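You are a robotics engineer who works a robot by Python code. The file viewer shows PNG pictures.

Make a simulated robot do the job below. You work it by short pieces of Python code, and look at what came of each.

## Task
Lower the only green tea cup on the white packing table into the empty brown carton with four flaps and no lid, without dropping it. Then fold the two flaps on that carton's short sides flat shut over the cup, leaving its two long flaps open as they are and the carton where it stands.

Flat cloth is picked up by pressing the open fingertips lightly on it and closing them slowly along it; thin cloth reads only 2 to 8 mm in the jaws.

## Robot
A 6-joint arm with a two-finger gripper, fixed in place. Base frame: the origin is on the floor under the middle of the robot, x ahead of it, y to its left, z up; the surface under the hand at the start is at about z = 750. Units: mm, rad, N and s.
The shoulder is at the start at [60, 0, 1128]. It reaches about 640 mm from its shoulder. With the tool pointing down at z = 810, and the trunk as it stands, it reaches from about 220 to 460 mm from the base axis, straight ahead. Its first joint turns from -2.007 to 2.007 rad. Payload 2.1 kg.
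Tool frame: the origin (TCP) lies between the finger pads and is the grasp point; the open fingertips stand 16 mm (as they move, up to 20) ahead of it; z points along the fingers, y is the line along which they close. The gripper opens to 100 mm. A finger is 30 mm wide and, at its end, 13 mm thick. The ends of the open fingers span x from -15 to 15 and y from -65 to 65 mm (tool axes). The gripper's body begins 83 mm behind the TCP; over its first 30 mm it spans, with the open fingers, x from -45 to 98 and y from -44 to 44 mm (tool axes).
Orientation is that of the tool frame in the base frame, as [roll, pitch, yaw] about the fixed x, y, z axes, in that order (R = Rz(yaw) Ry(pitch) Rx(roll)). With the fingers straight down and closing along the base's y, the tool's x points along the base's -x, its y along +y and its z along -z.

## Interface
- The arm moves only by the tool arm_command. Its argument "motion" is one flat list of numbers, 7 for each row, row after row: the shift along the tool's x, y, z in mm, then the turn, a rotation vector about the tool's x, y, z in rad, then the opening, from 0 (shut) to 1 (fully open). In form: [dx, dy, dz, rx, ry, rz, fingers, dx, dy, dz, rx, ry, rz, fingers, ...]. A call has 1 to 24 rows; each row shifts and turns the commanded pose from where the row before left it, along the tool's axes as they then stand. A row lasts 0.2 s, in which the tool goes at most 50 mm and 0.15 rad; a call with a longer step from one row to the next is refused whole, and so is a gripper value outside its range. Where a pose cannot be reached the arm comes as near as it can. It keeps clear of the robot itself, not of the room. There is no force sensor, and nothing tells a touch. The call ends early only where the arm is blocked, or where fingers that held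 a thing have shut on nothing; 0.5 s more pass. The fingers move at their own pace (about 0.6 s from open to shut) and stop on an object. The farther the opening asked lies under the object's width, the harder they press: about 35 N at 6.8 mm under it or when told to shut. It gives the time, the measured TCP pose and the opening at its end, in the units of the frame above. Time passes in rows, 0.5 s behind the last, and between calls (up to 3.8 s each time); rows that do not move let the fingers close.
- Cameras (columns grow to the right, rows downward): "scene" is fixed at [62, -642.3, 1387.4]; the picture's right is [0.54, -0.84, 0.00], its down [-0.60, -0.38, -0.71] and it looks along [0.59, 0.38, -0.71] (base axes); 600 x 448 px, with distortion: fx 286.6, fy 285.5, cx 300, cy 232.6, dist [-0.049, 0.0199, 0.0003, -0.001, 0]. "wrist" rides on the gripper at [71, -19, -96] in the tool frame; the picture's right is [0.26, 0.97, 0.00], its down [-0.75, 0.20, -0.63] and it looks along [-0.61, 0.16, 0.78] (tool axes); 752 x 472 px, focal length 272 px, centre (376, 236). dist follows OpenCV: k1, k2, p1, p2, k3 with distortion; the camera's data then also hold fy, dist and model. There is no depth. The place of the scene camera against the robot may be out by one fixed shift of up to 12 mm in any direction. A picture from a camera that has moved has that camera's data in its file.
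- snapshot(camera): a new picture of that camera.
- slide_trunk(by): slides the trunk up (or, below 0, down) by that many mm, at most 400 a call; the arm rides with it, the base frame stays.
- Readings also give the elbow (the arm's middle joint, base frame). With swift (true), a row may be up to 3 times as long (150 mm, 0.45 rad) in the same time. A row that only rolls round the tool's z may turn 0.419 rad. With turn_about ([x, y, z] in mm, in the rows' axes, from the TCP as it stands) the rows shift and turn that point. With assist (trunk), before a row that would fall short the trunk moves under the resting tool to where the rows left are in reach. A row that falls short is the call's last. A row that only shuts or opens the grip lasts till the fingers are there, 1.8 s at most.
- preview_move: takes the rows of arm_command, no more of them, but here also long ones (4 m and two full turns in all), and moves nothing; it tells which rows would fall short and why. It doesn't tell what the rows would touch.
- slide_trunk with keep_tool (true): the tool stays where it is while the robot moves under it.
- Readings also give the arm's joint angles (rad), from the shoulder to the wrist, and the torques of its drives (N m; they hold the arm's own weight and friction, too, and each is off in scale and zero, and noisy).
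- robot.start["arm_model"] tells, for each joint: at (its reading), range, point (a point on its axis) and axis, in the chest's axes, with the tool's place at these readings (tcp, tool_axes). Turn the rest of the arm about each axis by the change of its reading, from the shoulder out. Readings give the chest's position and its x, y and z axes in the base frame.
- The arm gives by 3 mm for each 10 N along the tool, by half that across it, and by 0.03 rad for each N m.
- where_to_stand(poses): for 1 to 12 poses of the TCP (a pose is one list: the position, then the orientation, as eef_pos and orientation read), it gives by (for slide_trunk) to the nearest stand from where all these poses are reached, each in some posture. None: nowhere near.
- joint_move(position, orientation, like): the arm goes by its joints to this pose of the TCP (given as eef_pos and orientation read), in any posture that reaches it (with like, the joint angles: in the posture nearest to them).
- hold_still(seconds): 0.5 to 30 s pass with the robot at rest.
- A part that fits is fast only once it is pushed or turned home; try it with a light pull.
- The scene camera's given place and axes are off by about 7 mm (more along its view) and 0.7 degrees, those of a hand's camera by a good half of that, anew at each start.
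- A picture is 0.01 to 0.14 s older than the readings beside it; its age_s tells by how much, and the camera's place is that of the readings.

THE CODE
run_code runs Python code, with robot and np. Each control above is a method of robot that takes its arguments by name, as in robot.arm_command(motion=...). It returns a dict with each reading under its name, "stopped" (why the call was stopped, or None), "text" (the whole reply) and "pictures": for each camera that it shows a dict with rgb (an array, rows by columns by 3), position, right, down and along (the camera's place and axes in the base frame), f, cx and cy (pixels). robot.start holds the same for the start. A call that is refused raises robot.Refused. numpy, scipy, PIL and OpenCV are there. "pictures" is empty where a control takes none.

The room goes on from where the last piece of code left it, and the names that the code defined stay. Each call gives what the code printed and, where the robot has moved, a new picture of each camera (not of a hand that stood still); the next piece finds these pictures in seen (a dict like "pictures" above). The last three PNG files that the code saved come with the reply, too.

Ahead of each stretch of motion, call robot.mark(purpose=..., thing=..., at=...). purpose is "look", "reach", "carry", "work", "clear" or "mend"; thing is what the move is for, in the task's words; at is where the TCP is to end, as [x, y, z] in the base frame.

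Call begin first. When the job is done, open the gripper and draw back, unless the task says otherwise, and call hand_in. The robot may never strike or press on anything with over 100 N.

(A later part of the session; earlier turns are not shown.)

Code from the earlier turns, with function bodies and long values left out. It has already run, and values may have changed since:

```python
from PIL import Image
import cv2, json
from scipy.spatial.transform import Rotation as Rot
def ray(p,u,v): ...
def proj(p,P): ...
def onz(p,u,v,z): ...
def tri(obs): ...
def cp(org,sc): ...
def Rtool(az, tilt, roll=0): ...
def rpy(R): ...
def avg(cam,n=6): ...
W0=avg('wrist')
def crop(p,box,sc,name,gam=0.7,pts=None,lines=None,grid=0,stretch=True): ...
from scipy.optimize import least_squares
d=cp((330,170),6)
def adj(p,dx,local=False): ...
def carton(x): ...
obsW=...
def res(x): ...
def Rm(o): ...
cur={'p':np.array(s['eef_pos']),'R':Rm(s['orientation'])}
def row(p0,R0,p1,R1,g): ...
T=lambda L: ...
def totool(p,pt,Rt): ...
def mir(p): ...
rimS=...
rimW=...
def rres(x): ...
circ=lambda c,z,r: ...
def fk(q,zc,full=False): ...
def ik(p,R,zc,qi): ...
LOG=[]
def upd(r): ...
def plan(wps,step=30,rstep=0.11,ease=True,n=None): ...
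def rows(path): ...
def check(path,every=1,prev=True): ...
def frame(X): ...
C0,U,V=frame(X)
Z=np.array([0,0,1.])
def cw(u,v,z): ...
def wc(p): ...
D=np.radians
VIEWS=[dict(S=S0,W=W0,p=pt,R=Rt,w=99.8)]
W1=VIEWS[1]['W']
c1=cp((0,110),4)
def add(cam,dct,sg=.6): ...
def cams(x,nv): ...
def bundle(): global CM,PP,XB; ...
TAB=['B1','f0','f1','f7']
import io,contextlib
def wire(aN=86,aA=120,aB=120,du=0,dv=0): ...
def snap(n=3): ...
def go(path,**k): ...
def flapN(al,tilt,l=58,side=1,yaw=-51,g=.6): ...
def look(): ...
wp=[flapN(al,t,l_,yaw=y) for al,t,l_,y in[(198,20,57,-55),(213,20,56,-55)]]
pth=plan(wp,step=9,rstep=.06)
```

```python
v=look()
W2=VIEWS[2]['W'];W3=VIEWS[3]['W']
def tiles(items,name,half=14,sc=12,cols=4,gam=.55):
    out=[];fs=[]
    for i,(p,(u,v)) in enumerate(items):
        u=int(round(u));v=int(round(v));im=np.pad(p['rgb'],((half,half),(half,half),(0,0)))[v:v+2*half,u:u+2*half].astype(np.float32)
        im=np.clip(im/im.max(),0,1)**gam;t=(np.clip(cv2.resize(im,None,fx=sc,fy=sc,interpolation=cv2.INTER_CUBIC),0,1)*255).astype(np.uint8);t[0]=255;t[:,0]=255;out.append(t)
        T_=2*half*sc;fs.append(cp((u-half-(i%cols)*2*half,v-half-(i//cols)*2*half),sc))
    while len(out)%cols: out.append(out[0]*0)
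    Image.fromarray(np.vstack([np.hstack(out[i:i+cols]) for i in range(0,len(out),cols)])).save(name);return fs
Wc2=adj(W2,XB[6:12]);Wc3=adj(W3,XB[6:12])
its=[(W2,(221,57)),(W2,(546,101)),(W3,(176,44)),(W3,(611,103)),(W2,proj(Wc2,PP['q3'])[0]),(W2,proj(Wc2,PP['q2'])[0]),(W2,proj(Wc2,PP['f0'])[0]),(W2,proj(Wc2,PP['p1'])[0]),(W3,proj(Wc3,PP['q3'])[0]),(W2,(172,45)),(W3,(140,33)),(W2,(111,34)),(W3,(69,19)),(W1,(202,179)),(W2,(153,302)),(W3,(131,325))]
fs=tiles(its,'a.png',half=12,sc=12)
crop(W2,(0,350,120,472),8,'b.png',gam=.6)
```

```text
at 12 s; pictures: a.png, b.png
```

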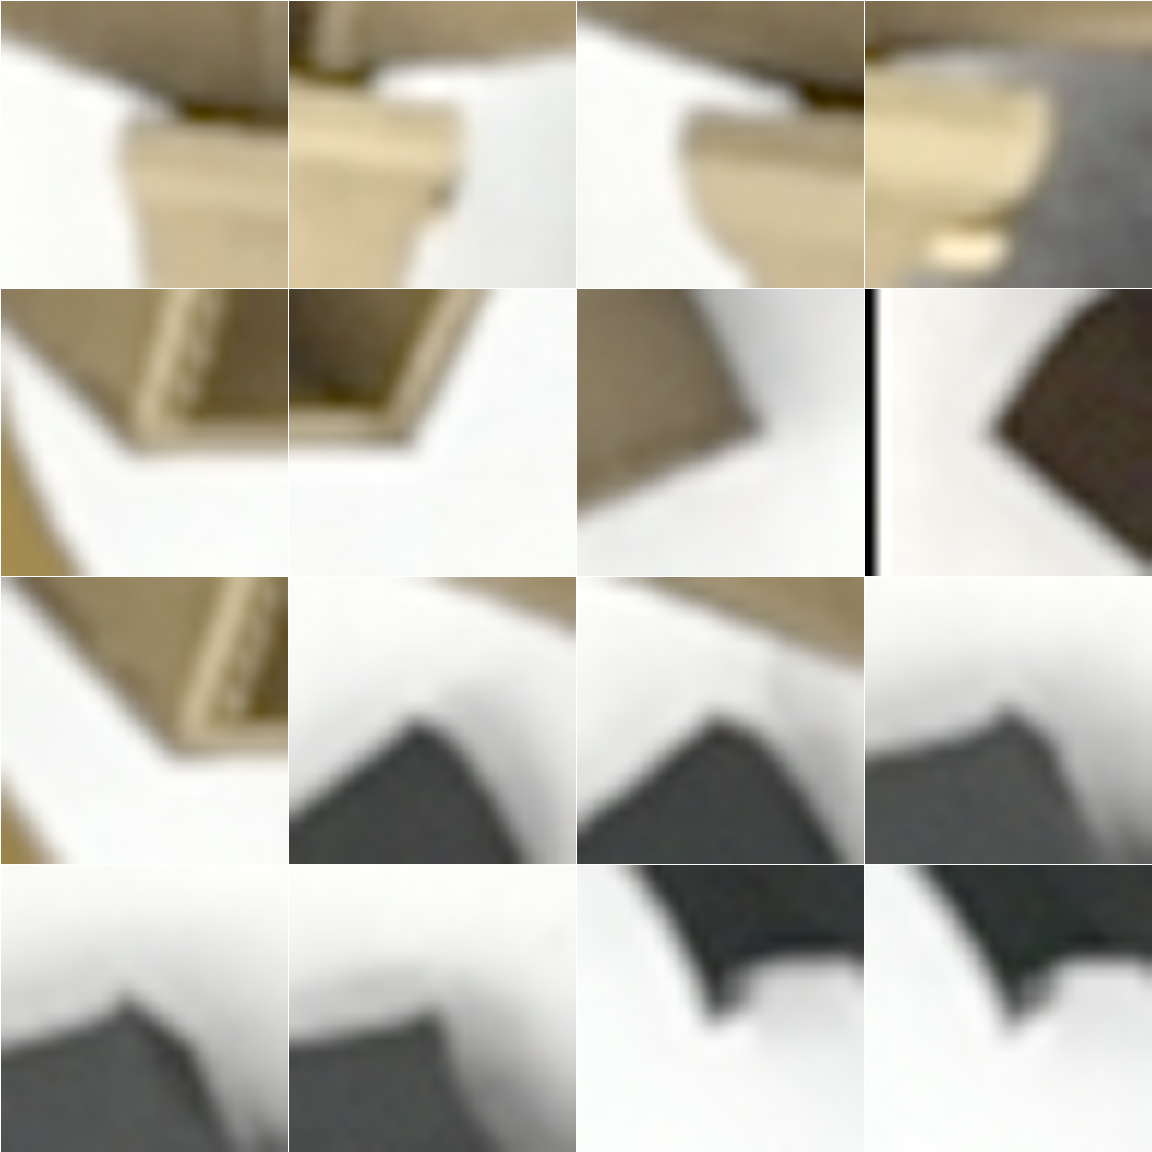

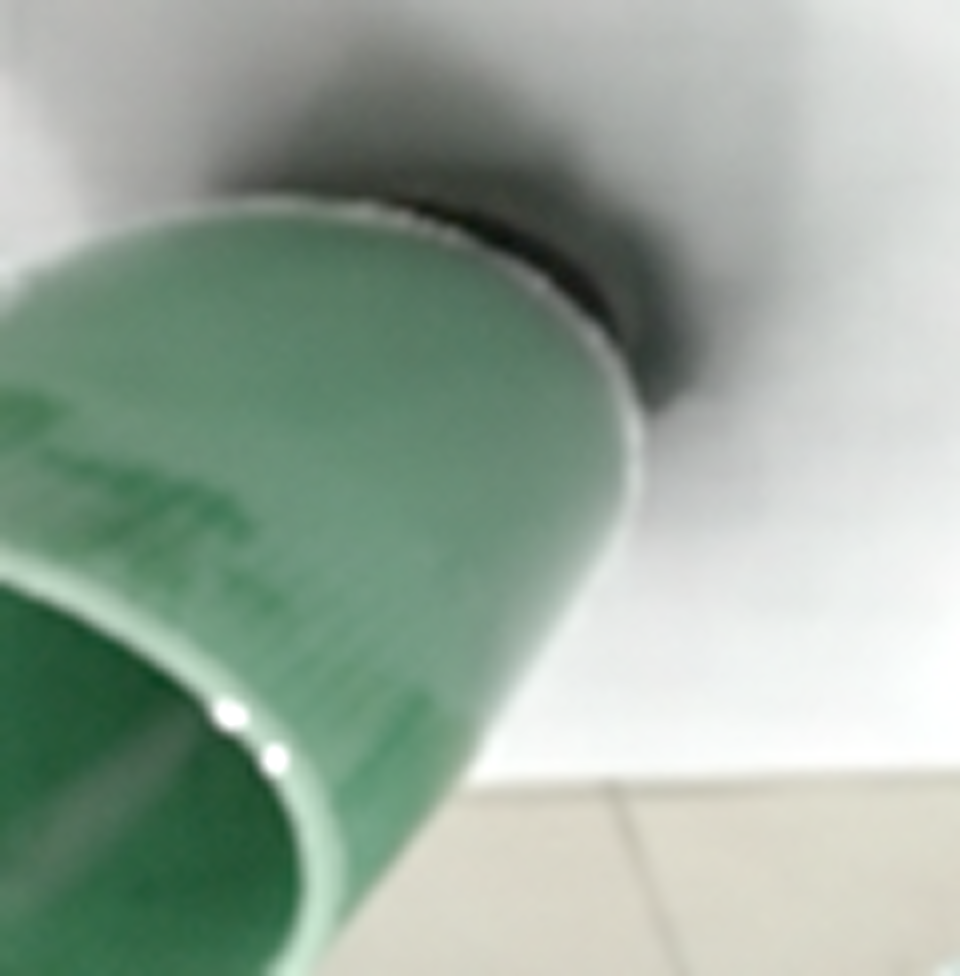

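```python
add(2,{'q3':fs[4](135,450),'q2':fs[5](412,445),'f0':fs[6](770,432),'p1':fs[7](985,432),'p4':fs[9](418,715),'p5':fs[11](1010,703),'p6':fs[14](712,1028)},.8)
add(3,{'q3':fs[8](178,758),'p4':fs[10](718,712),'p5':fs[12](128,992),'p6':fs[15](1010,1032)},.8)
add(1,{'p5':fs[13](437,1008)},.8)
with contextlib.redirect_stdout(io.StringIO()) as f_: bundle()
print(f_.getvalue())
for z in(848,850,852,854,856):
    print(z,[wc(onz(CM[i],*q,z))[:2].round(1) for i,q in[(2,fs[0](122,122)),(2,fs[1](462,105)),(3,fs[2](684,112)),(3,fs[3](1052,92))]])
h2=cp((0,350),8)
RIM=[('S',rimS),(0,rimW),(1,[c1(*q) for q in[(5,1337),(70,1331),(140,1340),(200,1370),(240,1410),(255,1445)]]),(2,[h2(*q) for q in[(5,548),(110,598),(220,680),(300,765),(342,870),(325,950)]])]
def rres(x):
    r=[]
    for k,L in RIM:
        pr=proj(CM[k],np.stack([x[0]+x[3]*np.cos(TH),x[1]+x[3]*np.sin(TH),x[2]+0*TH],1))
        for q in L: r.append(cv2.pointPolygonTest(pr.astype(np.float32),(float(q[0]),float(q[1])),True))
    return r
TH=np.linspace(0,2*np.pi,200)
o=least_squares(rres,[421,28,807,41],diff_step=1e-4);print(o.x,np.round(o.fun,1));cup=o.x
```

```text
cost 28.77522179498294 220 scene [  7.207   8.684 -10.019  -0.003   0.005   0.007] wrist [-1.563 -1.335  5.727  0.006 -0.005 -0.002] fing [  9.161  58.557   9.837  37.453  12.941   9.639  42.95  -19.904]
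B1 [ 361.  -424.8  747.3] [-57.  -69.8 747.3] [('S', [0.1, 0.1]), (0, [0.1, -0.0])]
L1 [ 368.1 -428.   927.3] [-49.7 -67.  927.3] [('S', [-0.3, 1.3]), (0, [-0.1, 0.4])]
L2 [ 477.3 -543.9  798.5] [109.5 -69.4 798.5] [('S', [0.1, -0.1]), (1, [0.0, 0.1])]
L3 [ 576.7 -448.6  796.8] [110.5  68.3 796.8] [('S', [-0.1, 0.1]), (1, [-0.0, -0.1])]
L4 [ 464.1 -334.   928.8] [-50.3  67.4 928.8] [('S', [-0.3, 0.0]), (1, [0.0, -0.1])]
S1 [ 341.  -450.6  904.5] [ -52.4 -102.1  904.5] [('S', [0.1, 0.7]), (0, [0.0, 0.3]), (1, [0.1, 0.2])]
S2 [ 413.9 -526.   905.5] [  52.4 -102.4  905.5] [('S', [-0.6, 0.3]), (0, [0.2, -0.1]), (1, [0.2, -0.5])]
S3 [ 561.7 -383.3  904.7] [ 53.1 103.  904.7] [('S', [0.2, -0.2]), (1, [0.0, 0.1])]
S4 [ 486.6 -307.4  903.9] [-53.6 102.1 903.9] [('S', [-0.6, -0.4]), (0, [0.5, 0.4]), (1, [0.6, -0.3])]
T1 [ 361.7 -427.   846.9] [-54.9 -70.8 846.9] [('S', [0.4, -0.9]), (0, [0.1, -0.4])]
T2 [ 440.2 -508.   844. ] [ 57.9 -71.  844. ] [('S', [-0.2, 0.1]), (1, [0.0, -0.1])]
T3 [ 541.4 -410.4  843.6] [ 58.4  69.6 843.6] [('S', [0.5, -0.3]), (1, [0.0, 0.2])]
f0 [493.5 -64.  747. ] [-223.3  276.8  747. ] [('S', [0.2, 0.0]), (0, [-0.1, -0.6]), (1, [0.5, 0.2]), (2, [-0.9, 0.1])]
f1 [ 586.8 -136.6  747.3] [-106.2  293.   747.3] [('S', [-0.1, 0.5]), (0, [-0.1, -0.3]), (1, [-0.3, -0.1])]
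f2 [ 666.  -197.7  805.7] [ -7.2 307.2 805.7] [('S', [0.6, 0.2]), (0, [-0.1, -0.2]), (1, [-0.2, 0.2])]
f3 [ 718.9 -121.9  814.7] [-24.6 397.9 814.7] [('S', [-0.0, 0.1]), (0, [0.0, 0.1])]
f4 [562.8  23.8 858. ] [-237.9  387.6  858. ] [('S', [-0.0, 0.1]), (0, [-0.0, 0.1])]
f5 [647.7 -56.8 866.7] [-120.9  392.3  866.7] [('S', [-0.0, 0.0]), (0, [0.0, 0.0])]
f6 [ 426.5 -622.6  746.6] [ 130.5 -160.7  746.6] [('S', [-0.0, -0.2]), (0, [-0.2, -0.1]), (1, [-0.5, 0.0])]
f7 [ 480.9 -284.4  747.3] [-74.  114.1 747.3] [('S', [0.2, -0.2]), (0, [0.1, -0.1])]
p1 [ 573.7 -175.8  754.7] [-87.2 256.3 754.7] [(1, [0.0, -0.1]), ('S', [-0.3, -0.7]), (2, [0.1, -0.1])]
p2 [ 585.1 -185.7  745.7] [-72.1 257.5 745.7] [(1, [0.0, -0.1]), ('S', [-0.2, -0.0])]
p4 [ 537.  -295.8  748.3] [-26.8 146.3 748.3] [(2, [0.0, -0.3]), (3, [-0.0, 0.3])]
p5 [ 561.4 -273.7  754.5] [-25.6 179.3 754.5] [(2, [0.3, -0.2]), (3, [-0.3, 0.5]), (1, [0.2, -0.6])]
p6 [ 422.5 -122.3  754.2] [-231.   185.1  754.2] [(2, [0.1, 0.1]), (3, [-0.1, -0.0])]
q1 [ 307.5 -742.6  748.9] [ 133.6 -329.7  748.9] [(1, [-0.0, 0.2]), ('S', [0.1, -0.1])]
q2 [  48.6 -481.5  795.5] [-234.2 -333.3  795.5] [(1, [-0.5, 0.4]), ('S', [0.1, 0.1]), (2, [0.2, -0.1])]
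q3 [ 167.  -361.4  794.7] [-237.7 -164.7  794.7] [(1, [-0.1, 1.0]), ('S', [0.2, -0.1]), (2, [0.7, 0.2]), (3, [-0.4, -0.7])]
q4 [ 308.2 -716.7  755. ] [ 115.5 -311.2  755. ] [(1, [0.0, -0.2]), ('S', [-0.2, 0.1])]

848 [array([-53.9,  72. ]), array([-55.4, -72.5]), array([-53.3,  72.3]), array([-54.9, -74.6])]
850 [array([-54.3,  71.1]), array([-55.8, -71.1]), array([-53.8,  71.1]), array([-55.4, -72.8])]
852 [array([-54.8,  70.3]), array([-56.3, -69.8]), array([-54.3,  70. ]), array([-55.8, -71. ])]
854 [array([-55.3,  69.4]), array([-56.7, -68.5]), array([-54.8,  68.9]), array([-56.3, -69.2])]
856 [array([-55.8,  68.6]), array([-57.2, -67.1]), array([-55.2,  67.8]), array([-56.7, -67.4])]
[425.678  30.541 803.848  41.487] [-0.1  0.1  0.2  0.3  0.3  0.4  0.2 -0.1 -0.3 -0.6 -0.2 -0.  -0.9 -0.9 -0.7 -1.  -0.4  1.3 -0.1  0.1  0.6 -0.8 -0.1 -0.   0.5  0.6  1.1 -0.7 -0.3
  0.6  0.2 -0.4 -0.2]
at 12 s; pictures: none, as the robot has not moved
```

```python
TILT=47.5;ZC=980
Rg=Rtool(D(-40),D(TILT),np.pi)
cupc=np.array([cup[0],cup[1],805.]);OFF=np.array([-4,0,3.])
Pg=cupc-Rg@OFF;Ppre=Pg-60*Rg[:,2]+15*Z
dz=cur['zc']-ZC
pth=plan([(cw(-150,10,890),Rtool(D(-56),D(23),np.pi),.7),(cw(-270,130,985),Rtool(D(-50),D(35),np.pi),1),(Ppre+dz*Z,Rg,1)],step=32)
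check(pth,2)
q=ik(pth[-1][0],Rg,cur['zc'],[-.5,0,0,2,-1.5,1,-.8])[0]
for P_ in(Ppre,Pg):
    q,e_=ik(P_,Rg,ZC,q);print(q,e_,[x.round(0) for x in fk(q,ZC,True)[2]])
for y in(-50,-51,-52):
    Ri=Rtool(D(y),D(TILT),np.pi)
    for u_,z_ in((-15,920),(0,870),(10,808)):
        P_=cw(u_,0,z_)-Ri@OFF;print(y,u_,z_,ik(P_,Ri,ZC,[.8,1.1,0,.7,-.1,.5,-2.9])[0],np.linalg.norm(P_-220*Ri[:,2]-[60,0,ZC]).round(1))
```

```text
0 [ 368. -331.  849.] [ 0.79  1.2   1.17 -0.15  0.42 -2.85] 0.0 wd 383.4
2 [ 353. -303.  890.] [ 0.76  0.93  1.57 -0.34  0.26 -2.61] 0.0 wd 339.2
4 [ 354. -258.  926.] [ 0.65  0.69  1.89 -0.86  0.17 -2.02] 0.0 wd 295.3
6 [ 354. -204.  958.] [ 0.47  0.48  2.14 -1.44  0.22 -1.32] 0.0 wd 254.7
8 [ 355. -147.  981.] [ 0.24  0.33  2.31 -1.55  0.34 -1.03] 0.0 wd 225.6
10 [359. -91. 995.] [-0.04  0.26  2.38 -1.51  0.49 -0.88] 0.0 wd 211.8
12 [ 369.  -34. 1006.] [-0.32  0.28  2.34 -1.39  0.65 -0.82] 0.0 wd 219.8
14 [ 383.   25. 1013.] [-0.56  0.38  2.19 -1.27  0.8  -0.81] 0.0 wd 246.3
16 [ 392.   59. 1014.] [-0.66  0.46  2.07 -1.22  0.88 -0.82] 0.0 wd 266.3
17 every row is in reach
[-0.665  0.462  0.     2.069 -1.222  0.875 -0.819] 1.8534279480659055e-13 [array([ 60.,  -0., 880.]), array([ 60.,  -0., 980.]), array([ 158.,   76., 1162.]), array([ 206.,  114., 1127.]), array([ 268.,  163., 1014.]), array([307., 130., 967.])]
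[-0.508  0.699  0.     2.001 -1.496  0.763 -0.618] 6.487456415398314e-07 [array([ 60.,  -0., 880.]), array([ 60.,  -0., 980.]), array([ 203.,   79., 1128.]), array([ 251.,  106., 1083.]), array([302., 134., 959.]), array([341., 101., 911.])]
-50 -15 920 [ 0.796  0.918  0.     0.875 -0.113  0.524 -2.992] 406.0
-50 0 870 [ 0.796  1.1    0.     0.761 -0.128  0.457 -2.975] 412.4
-50 10 808 [ 0.796  1.348  0.     0.555 -0.14   0.415 -2.961] 420.5
-51 -15 920 [ 0.789  0.92   0.     0.871 -0.148  0.529 -2.945] 406.3
-51 0 870 [ 0.789  1.102  0.     0.756 -0.167  0.463 -2.924] 412.7
-51 10 808 [ 0.79   1.352  0.     0.546 -0.181  0.423 -2.908] 420.8
-52 -15 920 [ 0.782  0.923  0.     0.866 -0.182  0.535 -2.899] 406.6
-52 0 870 [ 0.783  1.105  0.     0.749 -0.204  0.47  -2.874] 413.0
-52 10 808 [ 0.783  1.358  0.     0.534 -0.22   0.433 -2.857] 421.1
at 12 s; pictures: scene, wrist
```

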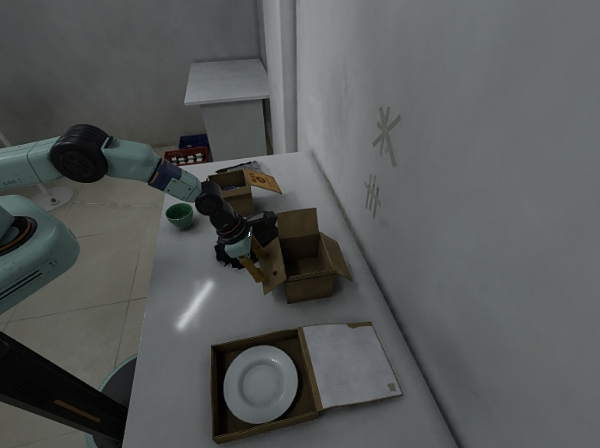

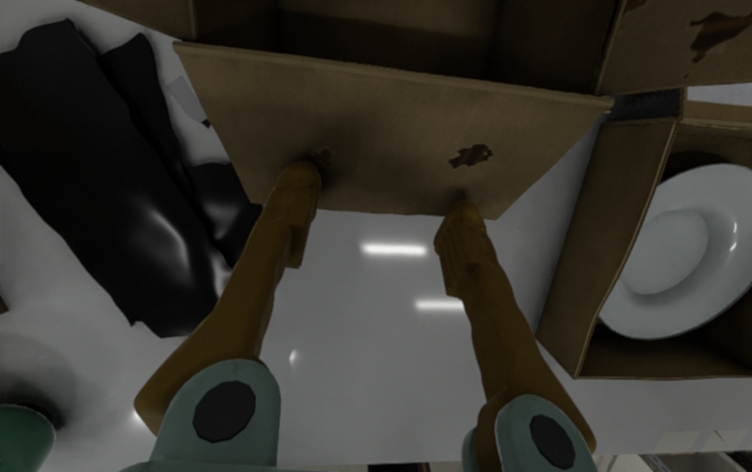

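```python
TILT=48
Rg=Rtool(D(-45),D(TILT),np.pi)
Pg=cupc-Rg@OFF;Ppre=Pg-60*Rg[:,2]+15*Z
pth=plan([(cw(-145,12,895),Rtool(D(-58),D(20),np.pi),.7),(cw(-245,130,995),Rtool(D(-55),D(31),np.pi),1),(Ppre+dz*Z,Rg,1)],step=32)
check(pth,2)
if 'every row' in robot.preview_move(motion=rows(pth))['text']:
    robot.mark(purpose="reach",thing="green tea cup",at=[float(v) for v in Pg])
    r=go(pth)
    cp_,cR_=cur['p'].copy(),cur['R'].copy();z0_=cur['zc']
    r=robot.slide_trunk(by=float(ZC-cur['zc']));upd(r)
    cur['mp'],cur['mR']=cur['p'],cur['R'];cur['p']=cp_+(ZC-z0_)*Z;cur['R']=cR_
    print(cur['p'],cur['mp'])
    v=look();W4=v['W'];Sx=adj(v['S'],XB[:6]);Wx=adj(W4,XB[6:12])
    crop(Wx,(230,100,530,330),4,'a.png',gam=.6,lines=[circ(cup,cup[2],cup[3])])
    crop(Sx,(100,130,360,310),4.5,'b.png',gam=.55,lines=wire(218))
```

```text
0 [ 369. -331.  850.] [ 0.79  1.21  1.14 -0.14  0.45 -2.85] 0.0 wd 385.9
2 [ 358. -305.  895.] [ 0.75  0.96  1.45 -0.22  0.41 -2.69] 0.0 wd 354.6
4 [ 361. -262.  937.] [ 0.64  0.71  1.75 -0.45  0.32 -2.39] 0.0 wd 315.3
6 [ 367. -209.  973.] [ 0.46  0.49  1.97 -0.73  0.34 -1.97] 0.0 wd 282.8
8 [ 373. -153.  995.] [ 0.24  0.37  2.1  -0.96  0.43 -1.57] 0.0 wd 261.2
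10 [ 379.  -96. 1003.] [-0.02  0.32  2.2  -1.17  0.53 -1.19] 0.0 wd 245.2
12 [ 385.  -36. 1010.] [-0.3   0.34  2.19 -1.21  0.69 -0.97] 0.0 wd 246.3
14 [ 391.   26. 1013.] [-0.56  0.44  2.07 -1.17  0.86 -0.86] 0.0 wd 265.8
16 [ 394.   62. 1014.] [-0.68  0.52  1.96 -1.13  0.95 -0.84] 0.0 wd 283.6
17 every row is in reach
t 16.2 p [396.2, 64.9, 1015.6] o [-3.13, -0.839, -0.794] w 99.7 q [-0.684, 0.518, 0.0, 1.953, -1.126, 0.96, -0.845] tq [0.21, -6.18, 0.2, -1.72, -0.6, 0.53, 0.01] zc 1128.9 stopped None
carton uvz [-383.5  296.8 1015.6] err [-1.   3.4  1.6] [0.005 0.001 0.006]
t 18.4 p [395.7, 63.8, 868.6] o [-3.129, -0.839, -0.793] w 99.7 q [-0.682, 0.513, 0.0, 1.957, -1.126, 0.958, -0.846] tq [-0.43, -5.82, 0.16, -1.75, -0.54, 0.59, 0.06] zc 979.9 stopped None
[394.465  61.754 865.128] [395.7  63.8 868.6]
at 18 s; pictures: scene, wrist, a.png, b.png
```

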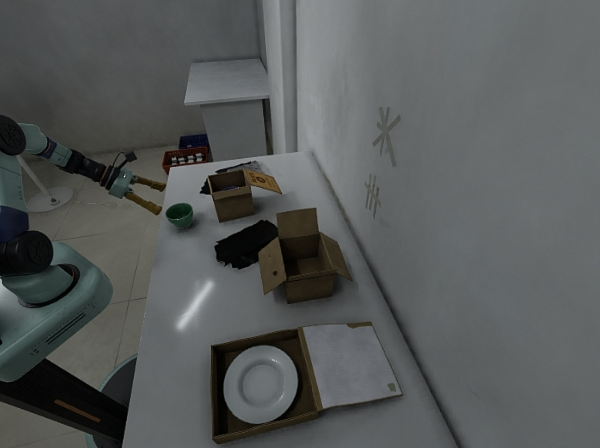

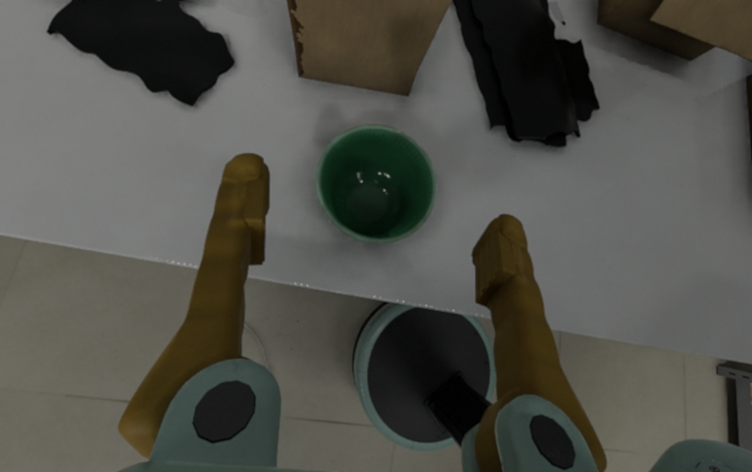

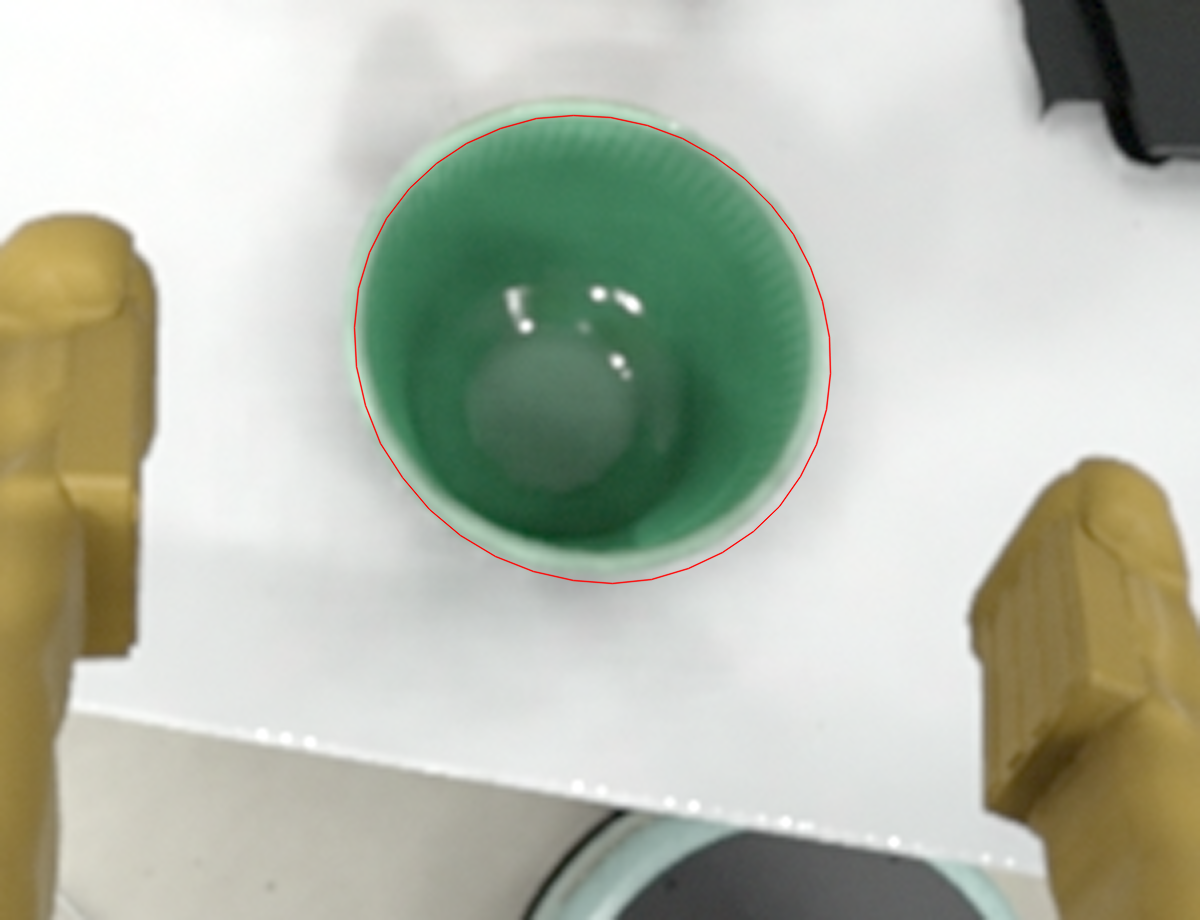

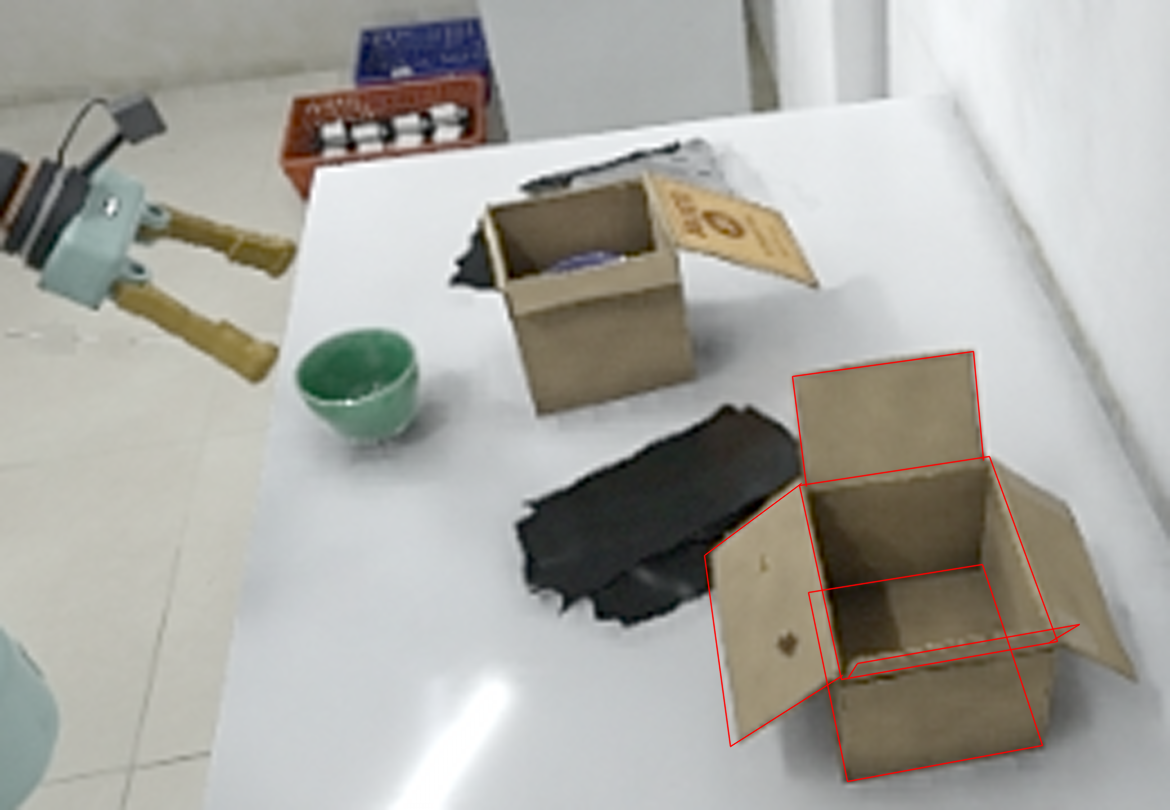

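```python
Wc4=adj(W4,XB[6:12])
fs=tiles([(W4,proj(Wc4,PP['f0'])[0]),(W4,proj(Wc4,PP['p6'])[0]),(W4,(690,60)),(W4,(598,23)),(W4,(299,76)),(W0,d(657,497)),(W4,(235,62)),(W4,(193,105))],'a.png',half=12,sc=12)
print(proj(Wc4,[PP['B1'],cw(-57,70,748),PP['f7']]))
# rim's outer edge by green fall-off
im=W4['rgb'];gn=((im[...,1]-im[...,0])/(im.sum(2)+1)).astype(np.float32)
def rimpts(p,c0_,rmin,rmax,angs):
    im=p['rgb'];gn=((im[...,1]-im[...,0])/(im.sum(2)+1)).astype(np.float32);out=[]
    for t in angs:
        rs=np.arange(rmin,rmax,.25);xs=c0_[0]+rs*np.cos(t);ys=c0_[1]+rs*np.sin(t)
        pr=cv2.remap(gn,xs[None].astype(np.float32),ys[None].astype(np.float32),cv2.INTER_LINEAR)[0]
        i=np.argmax(pr<.02);out.append((xs[i],ys[i]))
    return out
r4=rimpts(W4,(376,183),45,70,np.linspace(0,2*np.pi,24,endpoint=False))
RIM.append((4,r4))
```

```text
[[689.881  62.47 ]
 [596.829  25.648]
 [563.257  25.851]]
at 18 s; pictures: a.png
```

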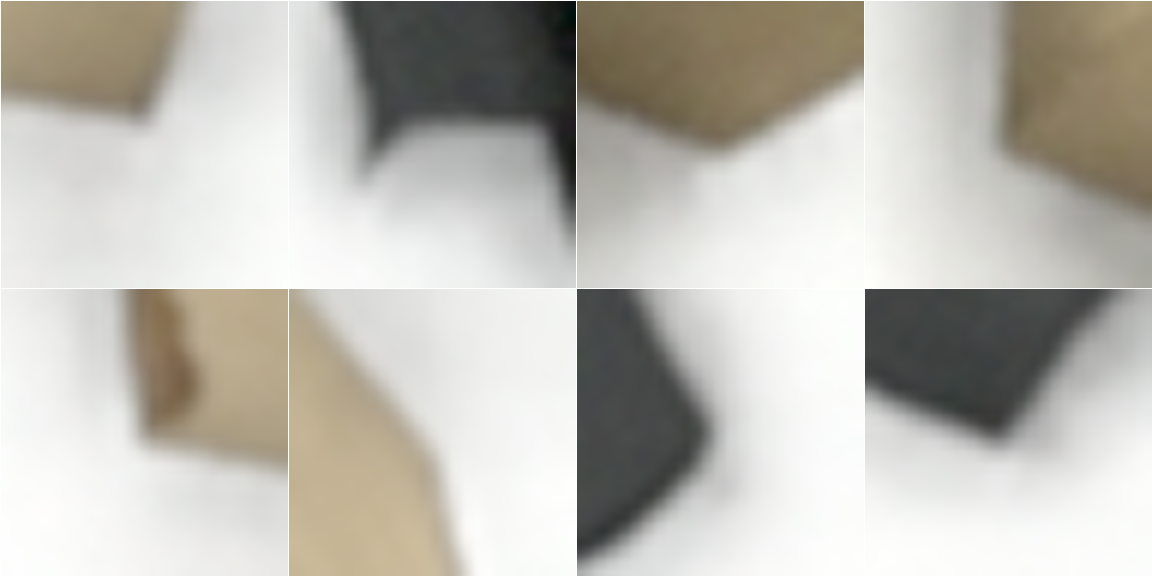

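```python
add(4,{'f0':fs[0](150,126),'B1':fs[2](722,160),'B4':fs[3](1000,152),'f8':fs[4](138,442)},.8)
add(0,{'f8':fs[5](436,452),'B4':obsW['B4']})
TAB+=['B4','f8']
with contextlib.redirect_stdout(io.StringIO()) as f_: bundle()
print(f_.getvalue());print(XB[12:42].reshape(-1,6))
o=least_squares(rres,cup,diff_step=1e-4);print(o.x,np.round(o.fun,1));cup=o.x
RIMall=RIM
for R_ in(41,41.5,42):
    RIM=[RIMall[-1]];o=least_squares(lambda x:rres(np.r_[x,R_]),cup[:3],diff_step=1e-4);print(R_,o.x,np.abs(o.fun).max())
RIM=RIMall
```

```text
cost 30.50547059282196 240 scene [ 5.992  9.503 -9.552 -0.001  0.006  0.009] wrist [-1.5   -1.241  5.674  0.005 -0.006  0.   ] fing [  9.07   58.522   9.683  37.509  12.794   9.632  42.866 -20.234]
B1 [ 360.9 -424.1  747.7] [-57.5 -69.4 747.7] [('S', [0.1, 0.1]), (0, [0.2, -0.0]), (4, [0.2, -0.1])]
B4 [ 461.6 -328.3  747.9] [-56.   69.6 747.9] [(4, [-0.0, 0.3]), (0, [-0.2, 0.2])]
L1 [ 367.7 -427.7  927.7] [-50.2 -67.  927.7] [('S', [-0.3, 1.2]), (0, [-0.1, 0.4])]
L2 [ 476.6 -543.5  798.9] [108.7 -69.7 798.9] [('S', [0.1, -0.1]), (1, [0.0, 0.1])]
L3 [ 576.  -448.6  797.4] [110.   67.8 797.4] [('S', [-0.1, 0.1]), (1, [-0.0, -0.1])]
L4 [ 463.9 -334.   929.1] [-50.3  67.3 929.1] [('S', [-0.3, 0.0]), (1, [0.0, -0.1])]
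S1 [ 340.7 -450.2  904.8] [ -52.9 -102.   904.8] [('S', [0.2, 0.6]), (0, [0.0, 0.3]), (1, [0.1, 0.2])]
S2 [ 413.3 -525.7  905.7] [  51.8 -102.6  905.7] [('S', [-0.6, 0.3]), (0, [0.2, -0.1]), (1, [0.2, -0.5])]
S3 [ 561.2 -383.4  905.2] [ 52.9 102.6 905.2] [('S', [0.2, -0.2]), (1, [0.0, 0.1])]
S4 [ 486.4 -307.6  904.5] [-53.6 101.9 904.5] [('S', [-0.6, -0.4]), (0, [0.5, 0.3]), (1, [0.6, -0.3])]
T1 [ 361.5 -426.6  847.4] [-55.4 -70.7 847.4] [('S', [0.4, -0.9]), (0, [0.1, -0.4])]
T2 [ 439.7 -507.6  844.3] [ 57.2 -71.1 844.3] [('S', [-0.2, 0.1]), (1, [0.0, -0.1])]
T3 [ 540.9 -410.4  844.1] [ 58.1  69.2 844.1] [('S', [0.5, -0.3]), (1, [-0.0, 0.2])]
f0 [493.9 -64.4 747.7] [-222.7  276.8  747.7] [('S', [0.3, 0.1]), (0, [-0.2, -0.9]), (1, [0.7, 0.1]), (2, [-1.1, 0.1]), (4, [-0.1, 0.1])]
f1 [ 587.1 -136.9  747.8] [-105.8  293.   747.8] [('S', [-0.1, 0.6]), (0, [-0.1, -0.5]), (1, [-0.4, -0.1])]
f2 [ 665.6 -198.4  806.6] [ -6.9 306.4 806.6] [('S', [0.6, 0.3]), (0, [-0.2, -0.4]), (1, [-0.3, 0.2])]
f3 [ 719.1 -122.7  815.9] [-23.9 397.6 815.9] [('S', [-0.0, 0.0]), (0, [0.0, 0.0])]
f4 [563.7  23.4 859. ] [-237.   388.1  859. ] [('S', [-0.0, 0.1]), (0, [-0.0, 0.0])]
f5 [648.2 -57.5 867.8] [-120.1  392.2  867.8] [('S', [0.0, -0.1]), (0, [-0.0, -0.0])]
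f6 [ 425.8 -621.9  747. ] [ 129.5 -160.8  747. ] [('S', [-0.0, -0.2]), (0, [-0.3, -0.2]), (1, [-0.6, 0.0])]
f7 [ 481.2 -284.3  747.8] [-73.9 114.4 747.8] [('S', [0.2, -0.2]), (0, [0.1, -0.2])]
f8 [558.   16.6 747.7] [-236.1  379.1  747.7] [(4, [0.2, 0.1]), (0, [0.1, 0.6])]
p1 [ 574.2 -175.6  754.4] [-87.  256.8 754.4] [(1, [0.0, -0.1]), ('S', [-0.4, -0.5]), (2, [0.1, -0.0])]
p2 [ 584.7 -186.6  747.3] [-71.8 256.7 747.3] [(1, [0.0, -0.1]), ('S', [-0.2, -0.0])]
p4 [ 537.3 -295.7  747.5] [-26.7 146.6 747.5] [(2, [0.0, -0.3]), (3, [-0.0, 0.3])]
p5 [ 561.8 -273.6  753.9] [-25.4 179.5 753.9] [(2, [0.3, -0.2]), (3, [-0.3, 0.5]), (1, [0.2, -0.7])]
p6 [ 422.8 -121.7  754. ] [-231.2  185.8  754. ] [(2, [0.1, 0.1]), (3, [-0.1, -0.1])]
q1 [ 306.5 -741.5  749.3] [ 132.1 -329.6  749.3] [(1, [-0.0, 0.2]), ('S', [0.1, -0.1])]
q2 [  48.6 -480.2  796.2] [-235.  -332.4  796.2] [(1, [-0.4, 0.4]), ('S', [0.1, 0.1]), (2, [0.2, -0.2])]
q3 [ 167.2 -360.6  795.4] [-238.1 -164.   795.4] [(1, [-0.0, 1.0]), ('S', [0.2, -0.2]), (2, [0.7, 0.2]), (3, [-0.4, -0.6])]
q4 [ 307.2 -715.6  755.3] [ 114.  -311.1  755.3] [(1, [0.0, -0.2]), ('S', [-0.2, 0.1])]

[[ 0.074 -0.058  0.189  0.001  0.    -0.   ]
 [ 0.723 -0.049 -0.045  0.     0.001  0.001]
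 [ 0.196 -0.146 -0.804 -0.     0.     0.   ]
 [-0.42   0.118  0.25   0.    -0.001 -0.001]
 [ 0.042  0.103  0.044 -0.001  0.     0.   ]]
[427.165  31.123 804.765  42.59 ] [ 0.3  0.5  0.6  0.6  0.7  0.7  0.3 -0.1 -0.2 -0.5 -0.   0.4 -0.7 -0.8 -0.5 -0.8  0.   1.9  0.5  0.7  1.2  0.5  0.9  0.5  0.7  0.6  1.1 -0.9 -0.6
  0.1 -0.3 -0.8 -0.2  0.   0.   0.2  0.7  0.1  0.1  0.4 -0.3 -0.6 -0.1 -0.2 -0.3  0.2  0.  -0.3 -0.2 -0.1 -0.1 -0.2 -0.6  0.  -0.3 -0.7 -0.3]
41 [426.011  33.555 811.576] 0.6245781899655127
41.5 [426.396  32.814 809.53 ] 0.6243305092154355
42 [426.782  32.074 807.484] 0.6241859037234032
at 18 s; pictures: none, as the robot has not moved
```

```python
def rebase(): cur['p'],cur['R']=cur['mp'],cur['mR']
rebase()
cupc=np.array([427.0,31.4,805.5]);OFF=np.array([-3,0,2.])
Pg=cupc-Rg@OFF
pth=plan([(Pg-22*Rg[:,2]+3*Z,Rg,1),(Pg,Rg,1)],step=18)
check(pth,5)
r=go(pth);rebase()
v=look();Sx=adj(v['S'],XB[:6]);Wx=adj(v['W'],XB[6:12])
TL=lambda L:[cur['mp']+cur['mR']@np.array(q,float) for q in L]
crop(Wx,(200,100,560,340),3.5,'a.png',gam=.6,lines=[circ(cupc,cupc[2],42.3)],pts=TL([(0,0,0),(0,50,0),(0,-50,0)]))
crop(Sx,(110,150,220,250),9,'b.png',gam=.55)
```

```text
0 [397.  62. 864.] [-0.67  0.53  1.96 -1.14  0.95 -0.83] 0.0 wd 284.4
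5 [425.  34. 813.] [-0.54  0.73  1.91 -1.35  0.83 -0.68] 0.0 wd 291.1
6 [427.  31. 809.] [-0.53  0.75  1.91 -1.37  0.82 -0.67] 0.0 wd 292.3
7 every row is in reach
t 20.1 p [427.5, 32.1, 807.7] o [3.138, -0.836, -0.785] w 99.7 q [-0.527, 0.749, 0.0, 1.902, -1.365, 0.824, -0.674] tq [-0.37, -6.5, 0.14, -1.72, -0.45, 0.66, 0.07] zc 980.1 stopped None
carton uvz [-338.2  296.4  807.7] err [-0.7  0.8 -1.4] [-0.003 -0.002 -0.   ]
at 20 s; pictures: scene, wrist, a.png, b.png
```

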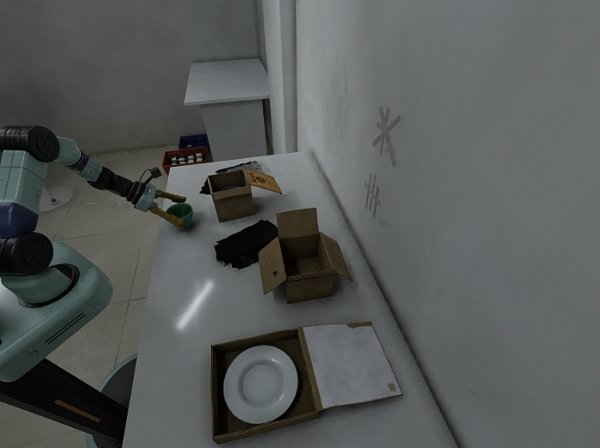

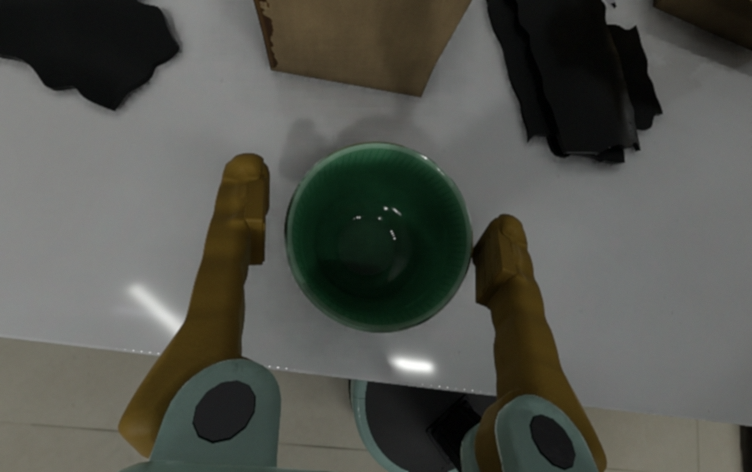

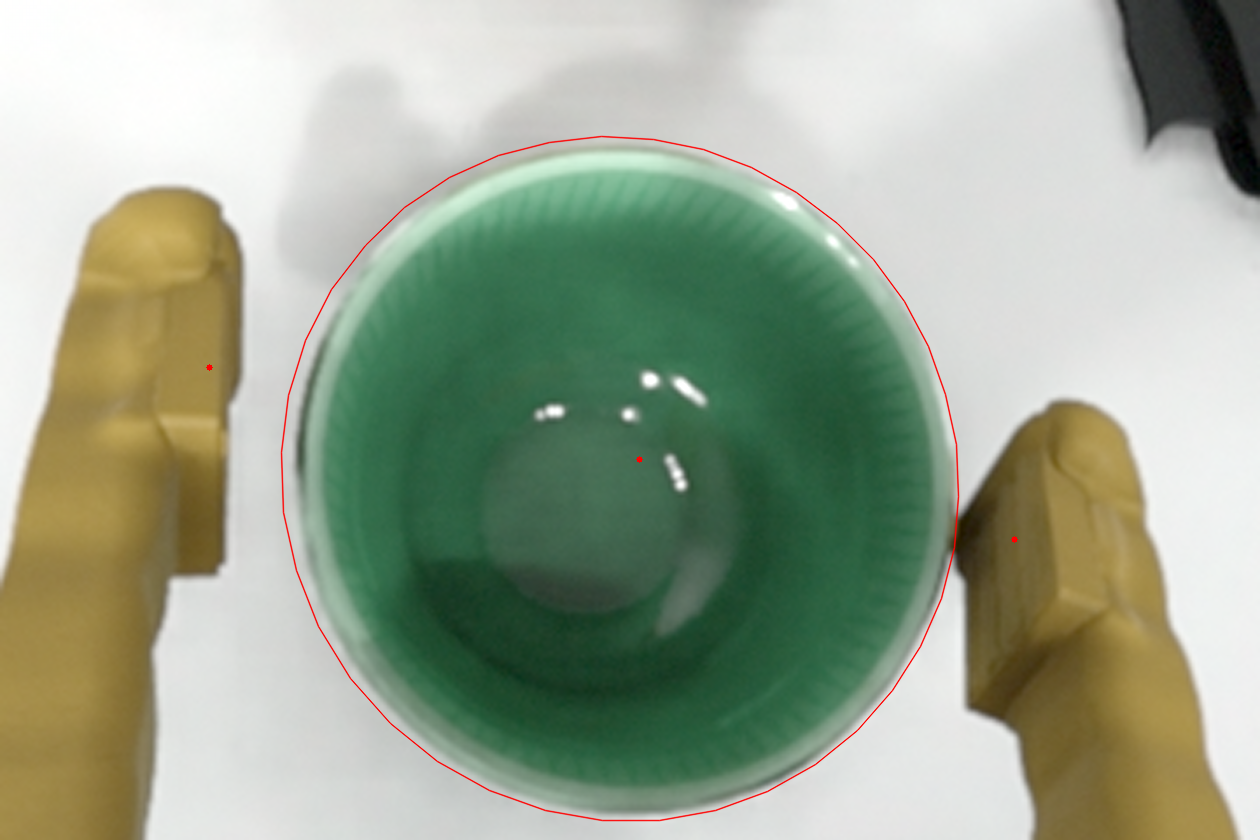

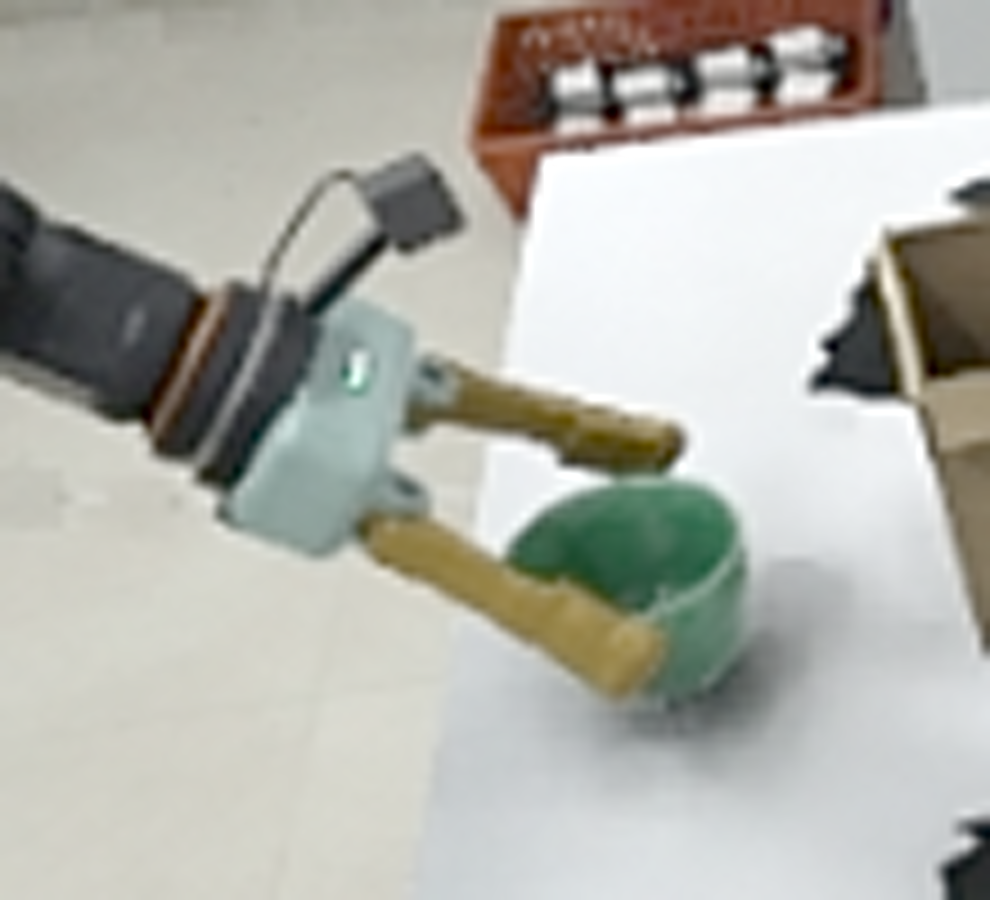

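```python
CM[5]=Wx;k5=cp((200,100),3.5);k4=cp((230,100),4)
def rimpts(p,c0_,rmin,rmax,angs):
    # outermost steep rise in the red channel
    gn=p['rgb'][...,0].astype(np.float32);out=[]
    for t in angs:
        rs=np.arange(rmin,rmax,.25);xs=c0_[0]+rs*np.cos(t);ys=c0_[1]+rs*np.sin(t)
        pr=cv2.remap(gn,xs[None].astype(np.float32),ys[None].astype(np.float32),cv2.INTER_LINEAR)[0]
        bg=np.median(pr[-8:]);i=np.where(pr<bg*.85)[0]
        if len(i): out.append((xs[i[-1]],ys[i[-1]]))
    return out
r4=rimpts(W4,(376,183),45,66,np.linspace(0,2*np.pi,24,endpoint=False))
r5=rimpts(VIEWS[5]['W'],(379,236),80,102,np.linspace(.6,2*np.pi-.3,24))
for RIM in([(4,r4),(5,r5)],RIMall[:4]+[(4,r4),(5,r5)]):
    o=least_squares(rres,cup,diff_step=1e-4,loss='soft_l1');print(o.x,np.round(o.fun,1),cur['mR'].T@(o.x[:3]-cur['mp']))
```

```text
[426.414  31.47  806.274  41.071] [ 0.5  0.9  0.2  0.5  0.1  0.2  0.1 -0.4 -1.3 -1.5 -1.1  1.9  0.7 -0.5 -1.6  1.8 -1.5 -1.2 -1.1  1.  -1.  -0.7 -1.1  0.1  0.2  0.2 -0.2 -0.1  0.1
  0.1 -0.2  0.1  0.1  0.1  0.3 -0.3 -0.4 -0.1  5.5  6.8  6.5 -0.  -0.7  0.2 -0.5 -0.4 -0.6  1. ] [-1.275  1.211  0.72 ]
[426.502  30.93  804.368  41.729] [ 0.1  0.2  0.3  0.3  0.3  0.4  0.2 -0.1 -0.2 -0.5 -0.  -0.1 -0.9 -0.8 -0.5 -0.7 -0.   1.7 -0.2 -0.1  0.5 -0.7 -0.  -0.   0.4  0.5  1.1 -0.9 -0.5
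  0.4  0.  -0.5 -0.1  0.8  1.3  0.8  1.1  0.8  0.9  0.8  0.3 -0.6 -0.9 -0.6  2.3  1.  -0.3 -1.6  1.7 -1.6 -1.3 -1.3  0.8 -1.1 -0.7 -1.   0.3 -0.
 -0.1 -0.5 -0.4 -0.2 -0.2 -0.5 -0.1 -0.1 -0.   0.2 -0.4 -0.4 -0.   5.6  6.9  6.6  0.1 -0.6  0.2 -0.5 -0.4 -0.7  0.9] [-2.391  1.525  2.329]
at 20 s; pictures: none, as the robot has not moved
```

```python
p_=cur['p']+cur['R']@np.array([1.0,1.0,0])
r=go([(p_,cur['R'],.92),(p_,cur['R'],.85),(p_,cur['R'],.765)]);rebase()
Sx,Wx=snap();Wgr=Wx;PG=(cur['mp'].copy(),cur['mR'].copy())
cupc=np.array([426.5,31.2,805.3])
crop(Wx,(200,100,560,340),3.5,'a.png',gam=.6,lines=[circ(cupc,cupc[2],41.4)],pts=TL([(0,0,0),(0,41,0),(0,-41,0)]))
crop(Sx,(110,150,220,250),9,'b.png',gam=.55)
```

```text
t 21.2 p [428.7, 29.9, 809.0] o [3.138, -0.836, -0.785] w 85.5 q [-0.522, 0.745, 0.0, 1.901, -1.365, 0.82, -0.681] tq [-0.47, -6.36, 0.19, -1.8, -0.36, 0.61, 0.02] zc 980.1 stopped None
carton uvz [-335.8  295.7  809. ] err [1.7 0.3 0.6] [0. 0. 0.]
at 21 s; pictures: scene, wrist, a.png, b.png
```

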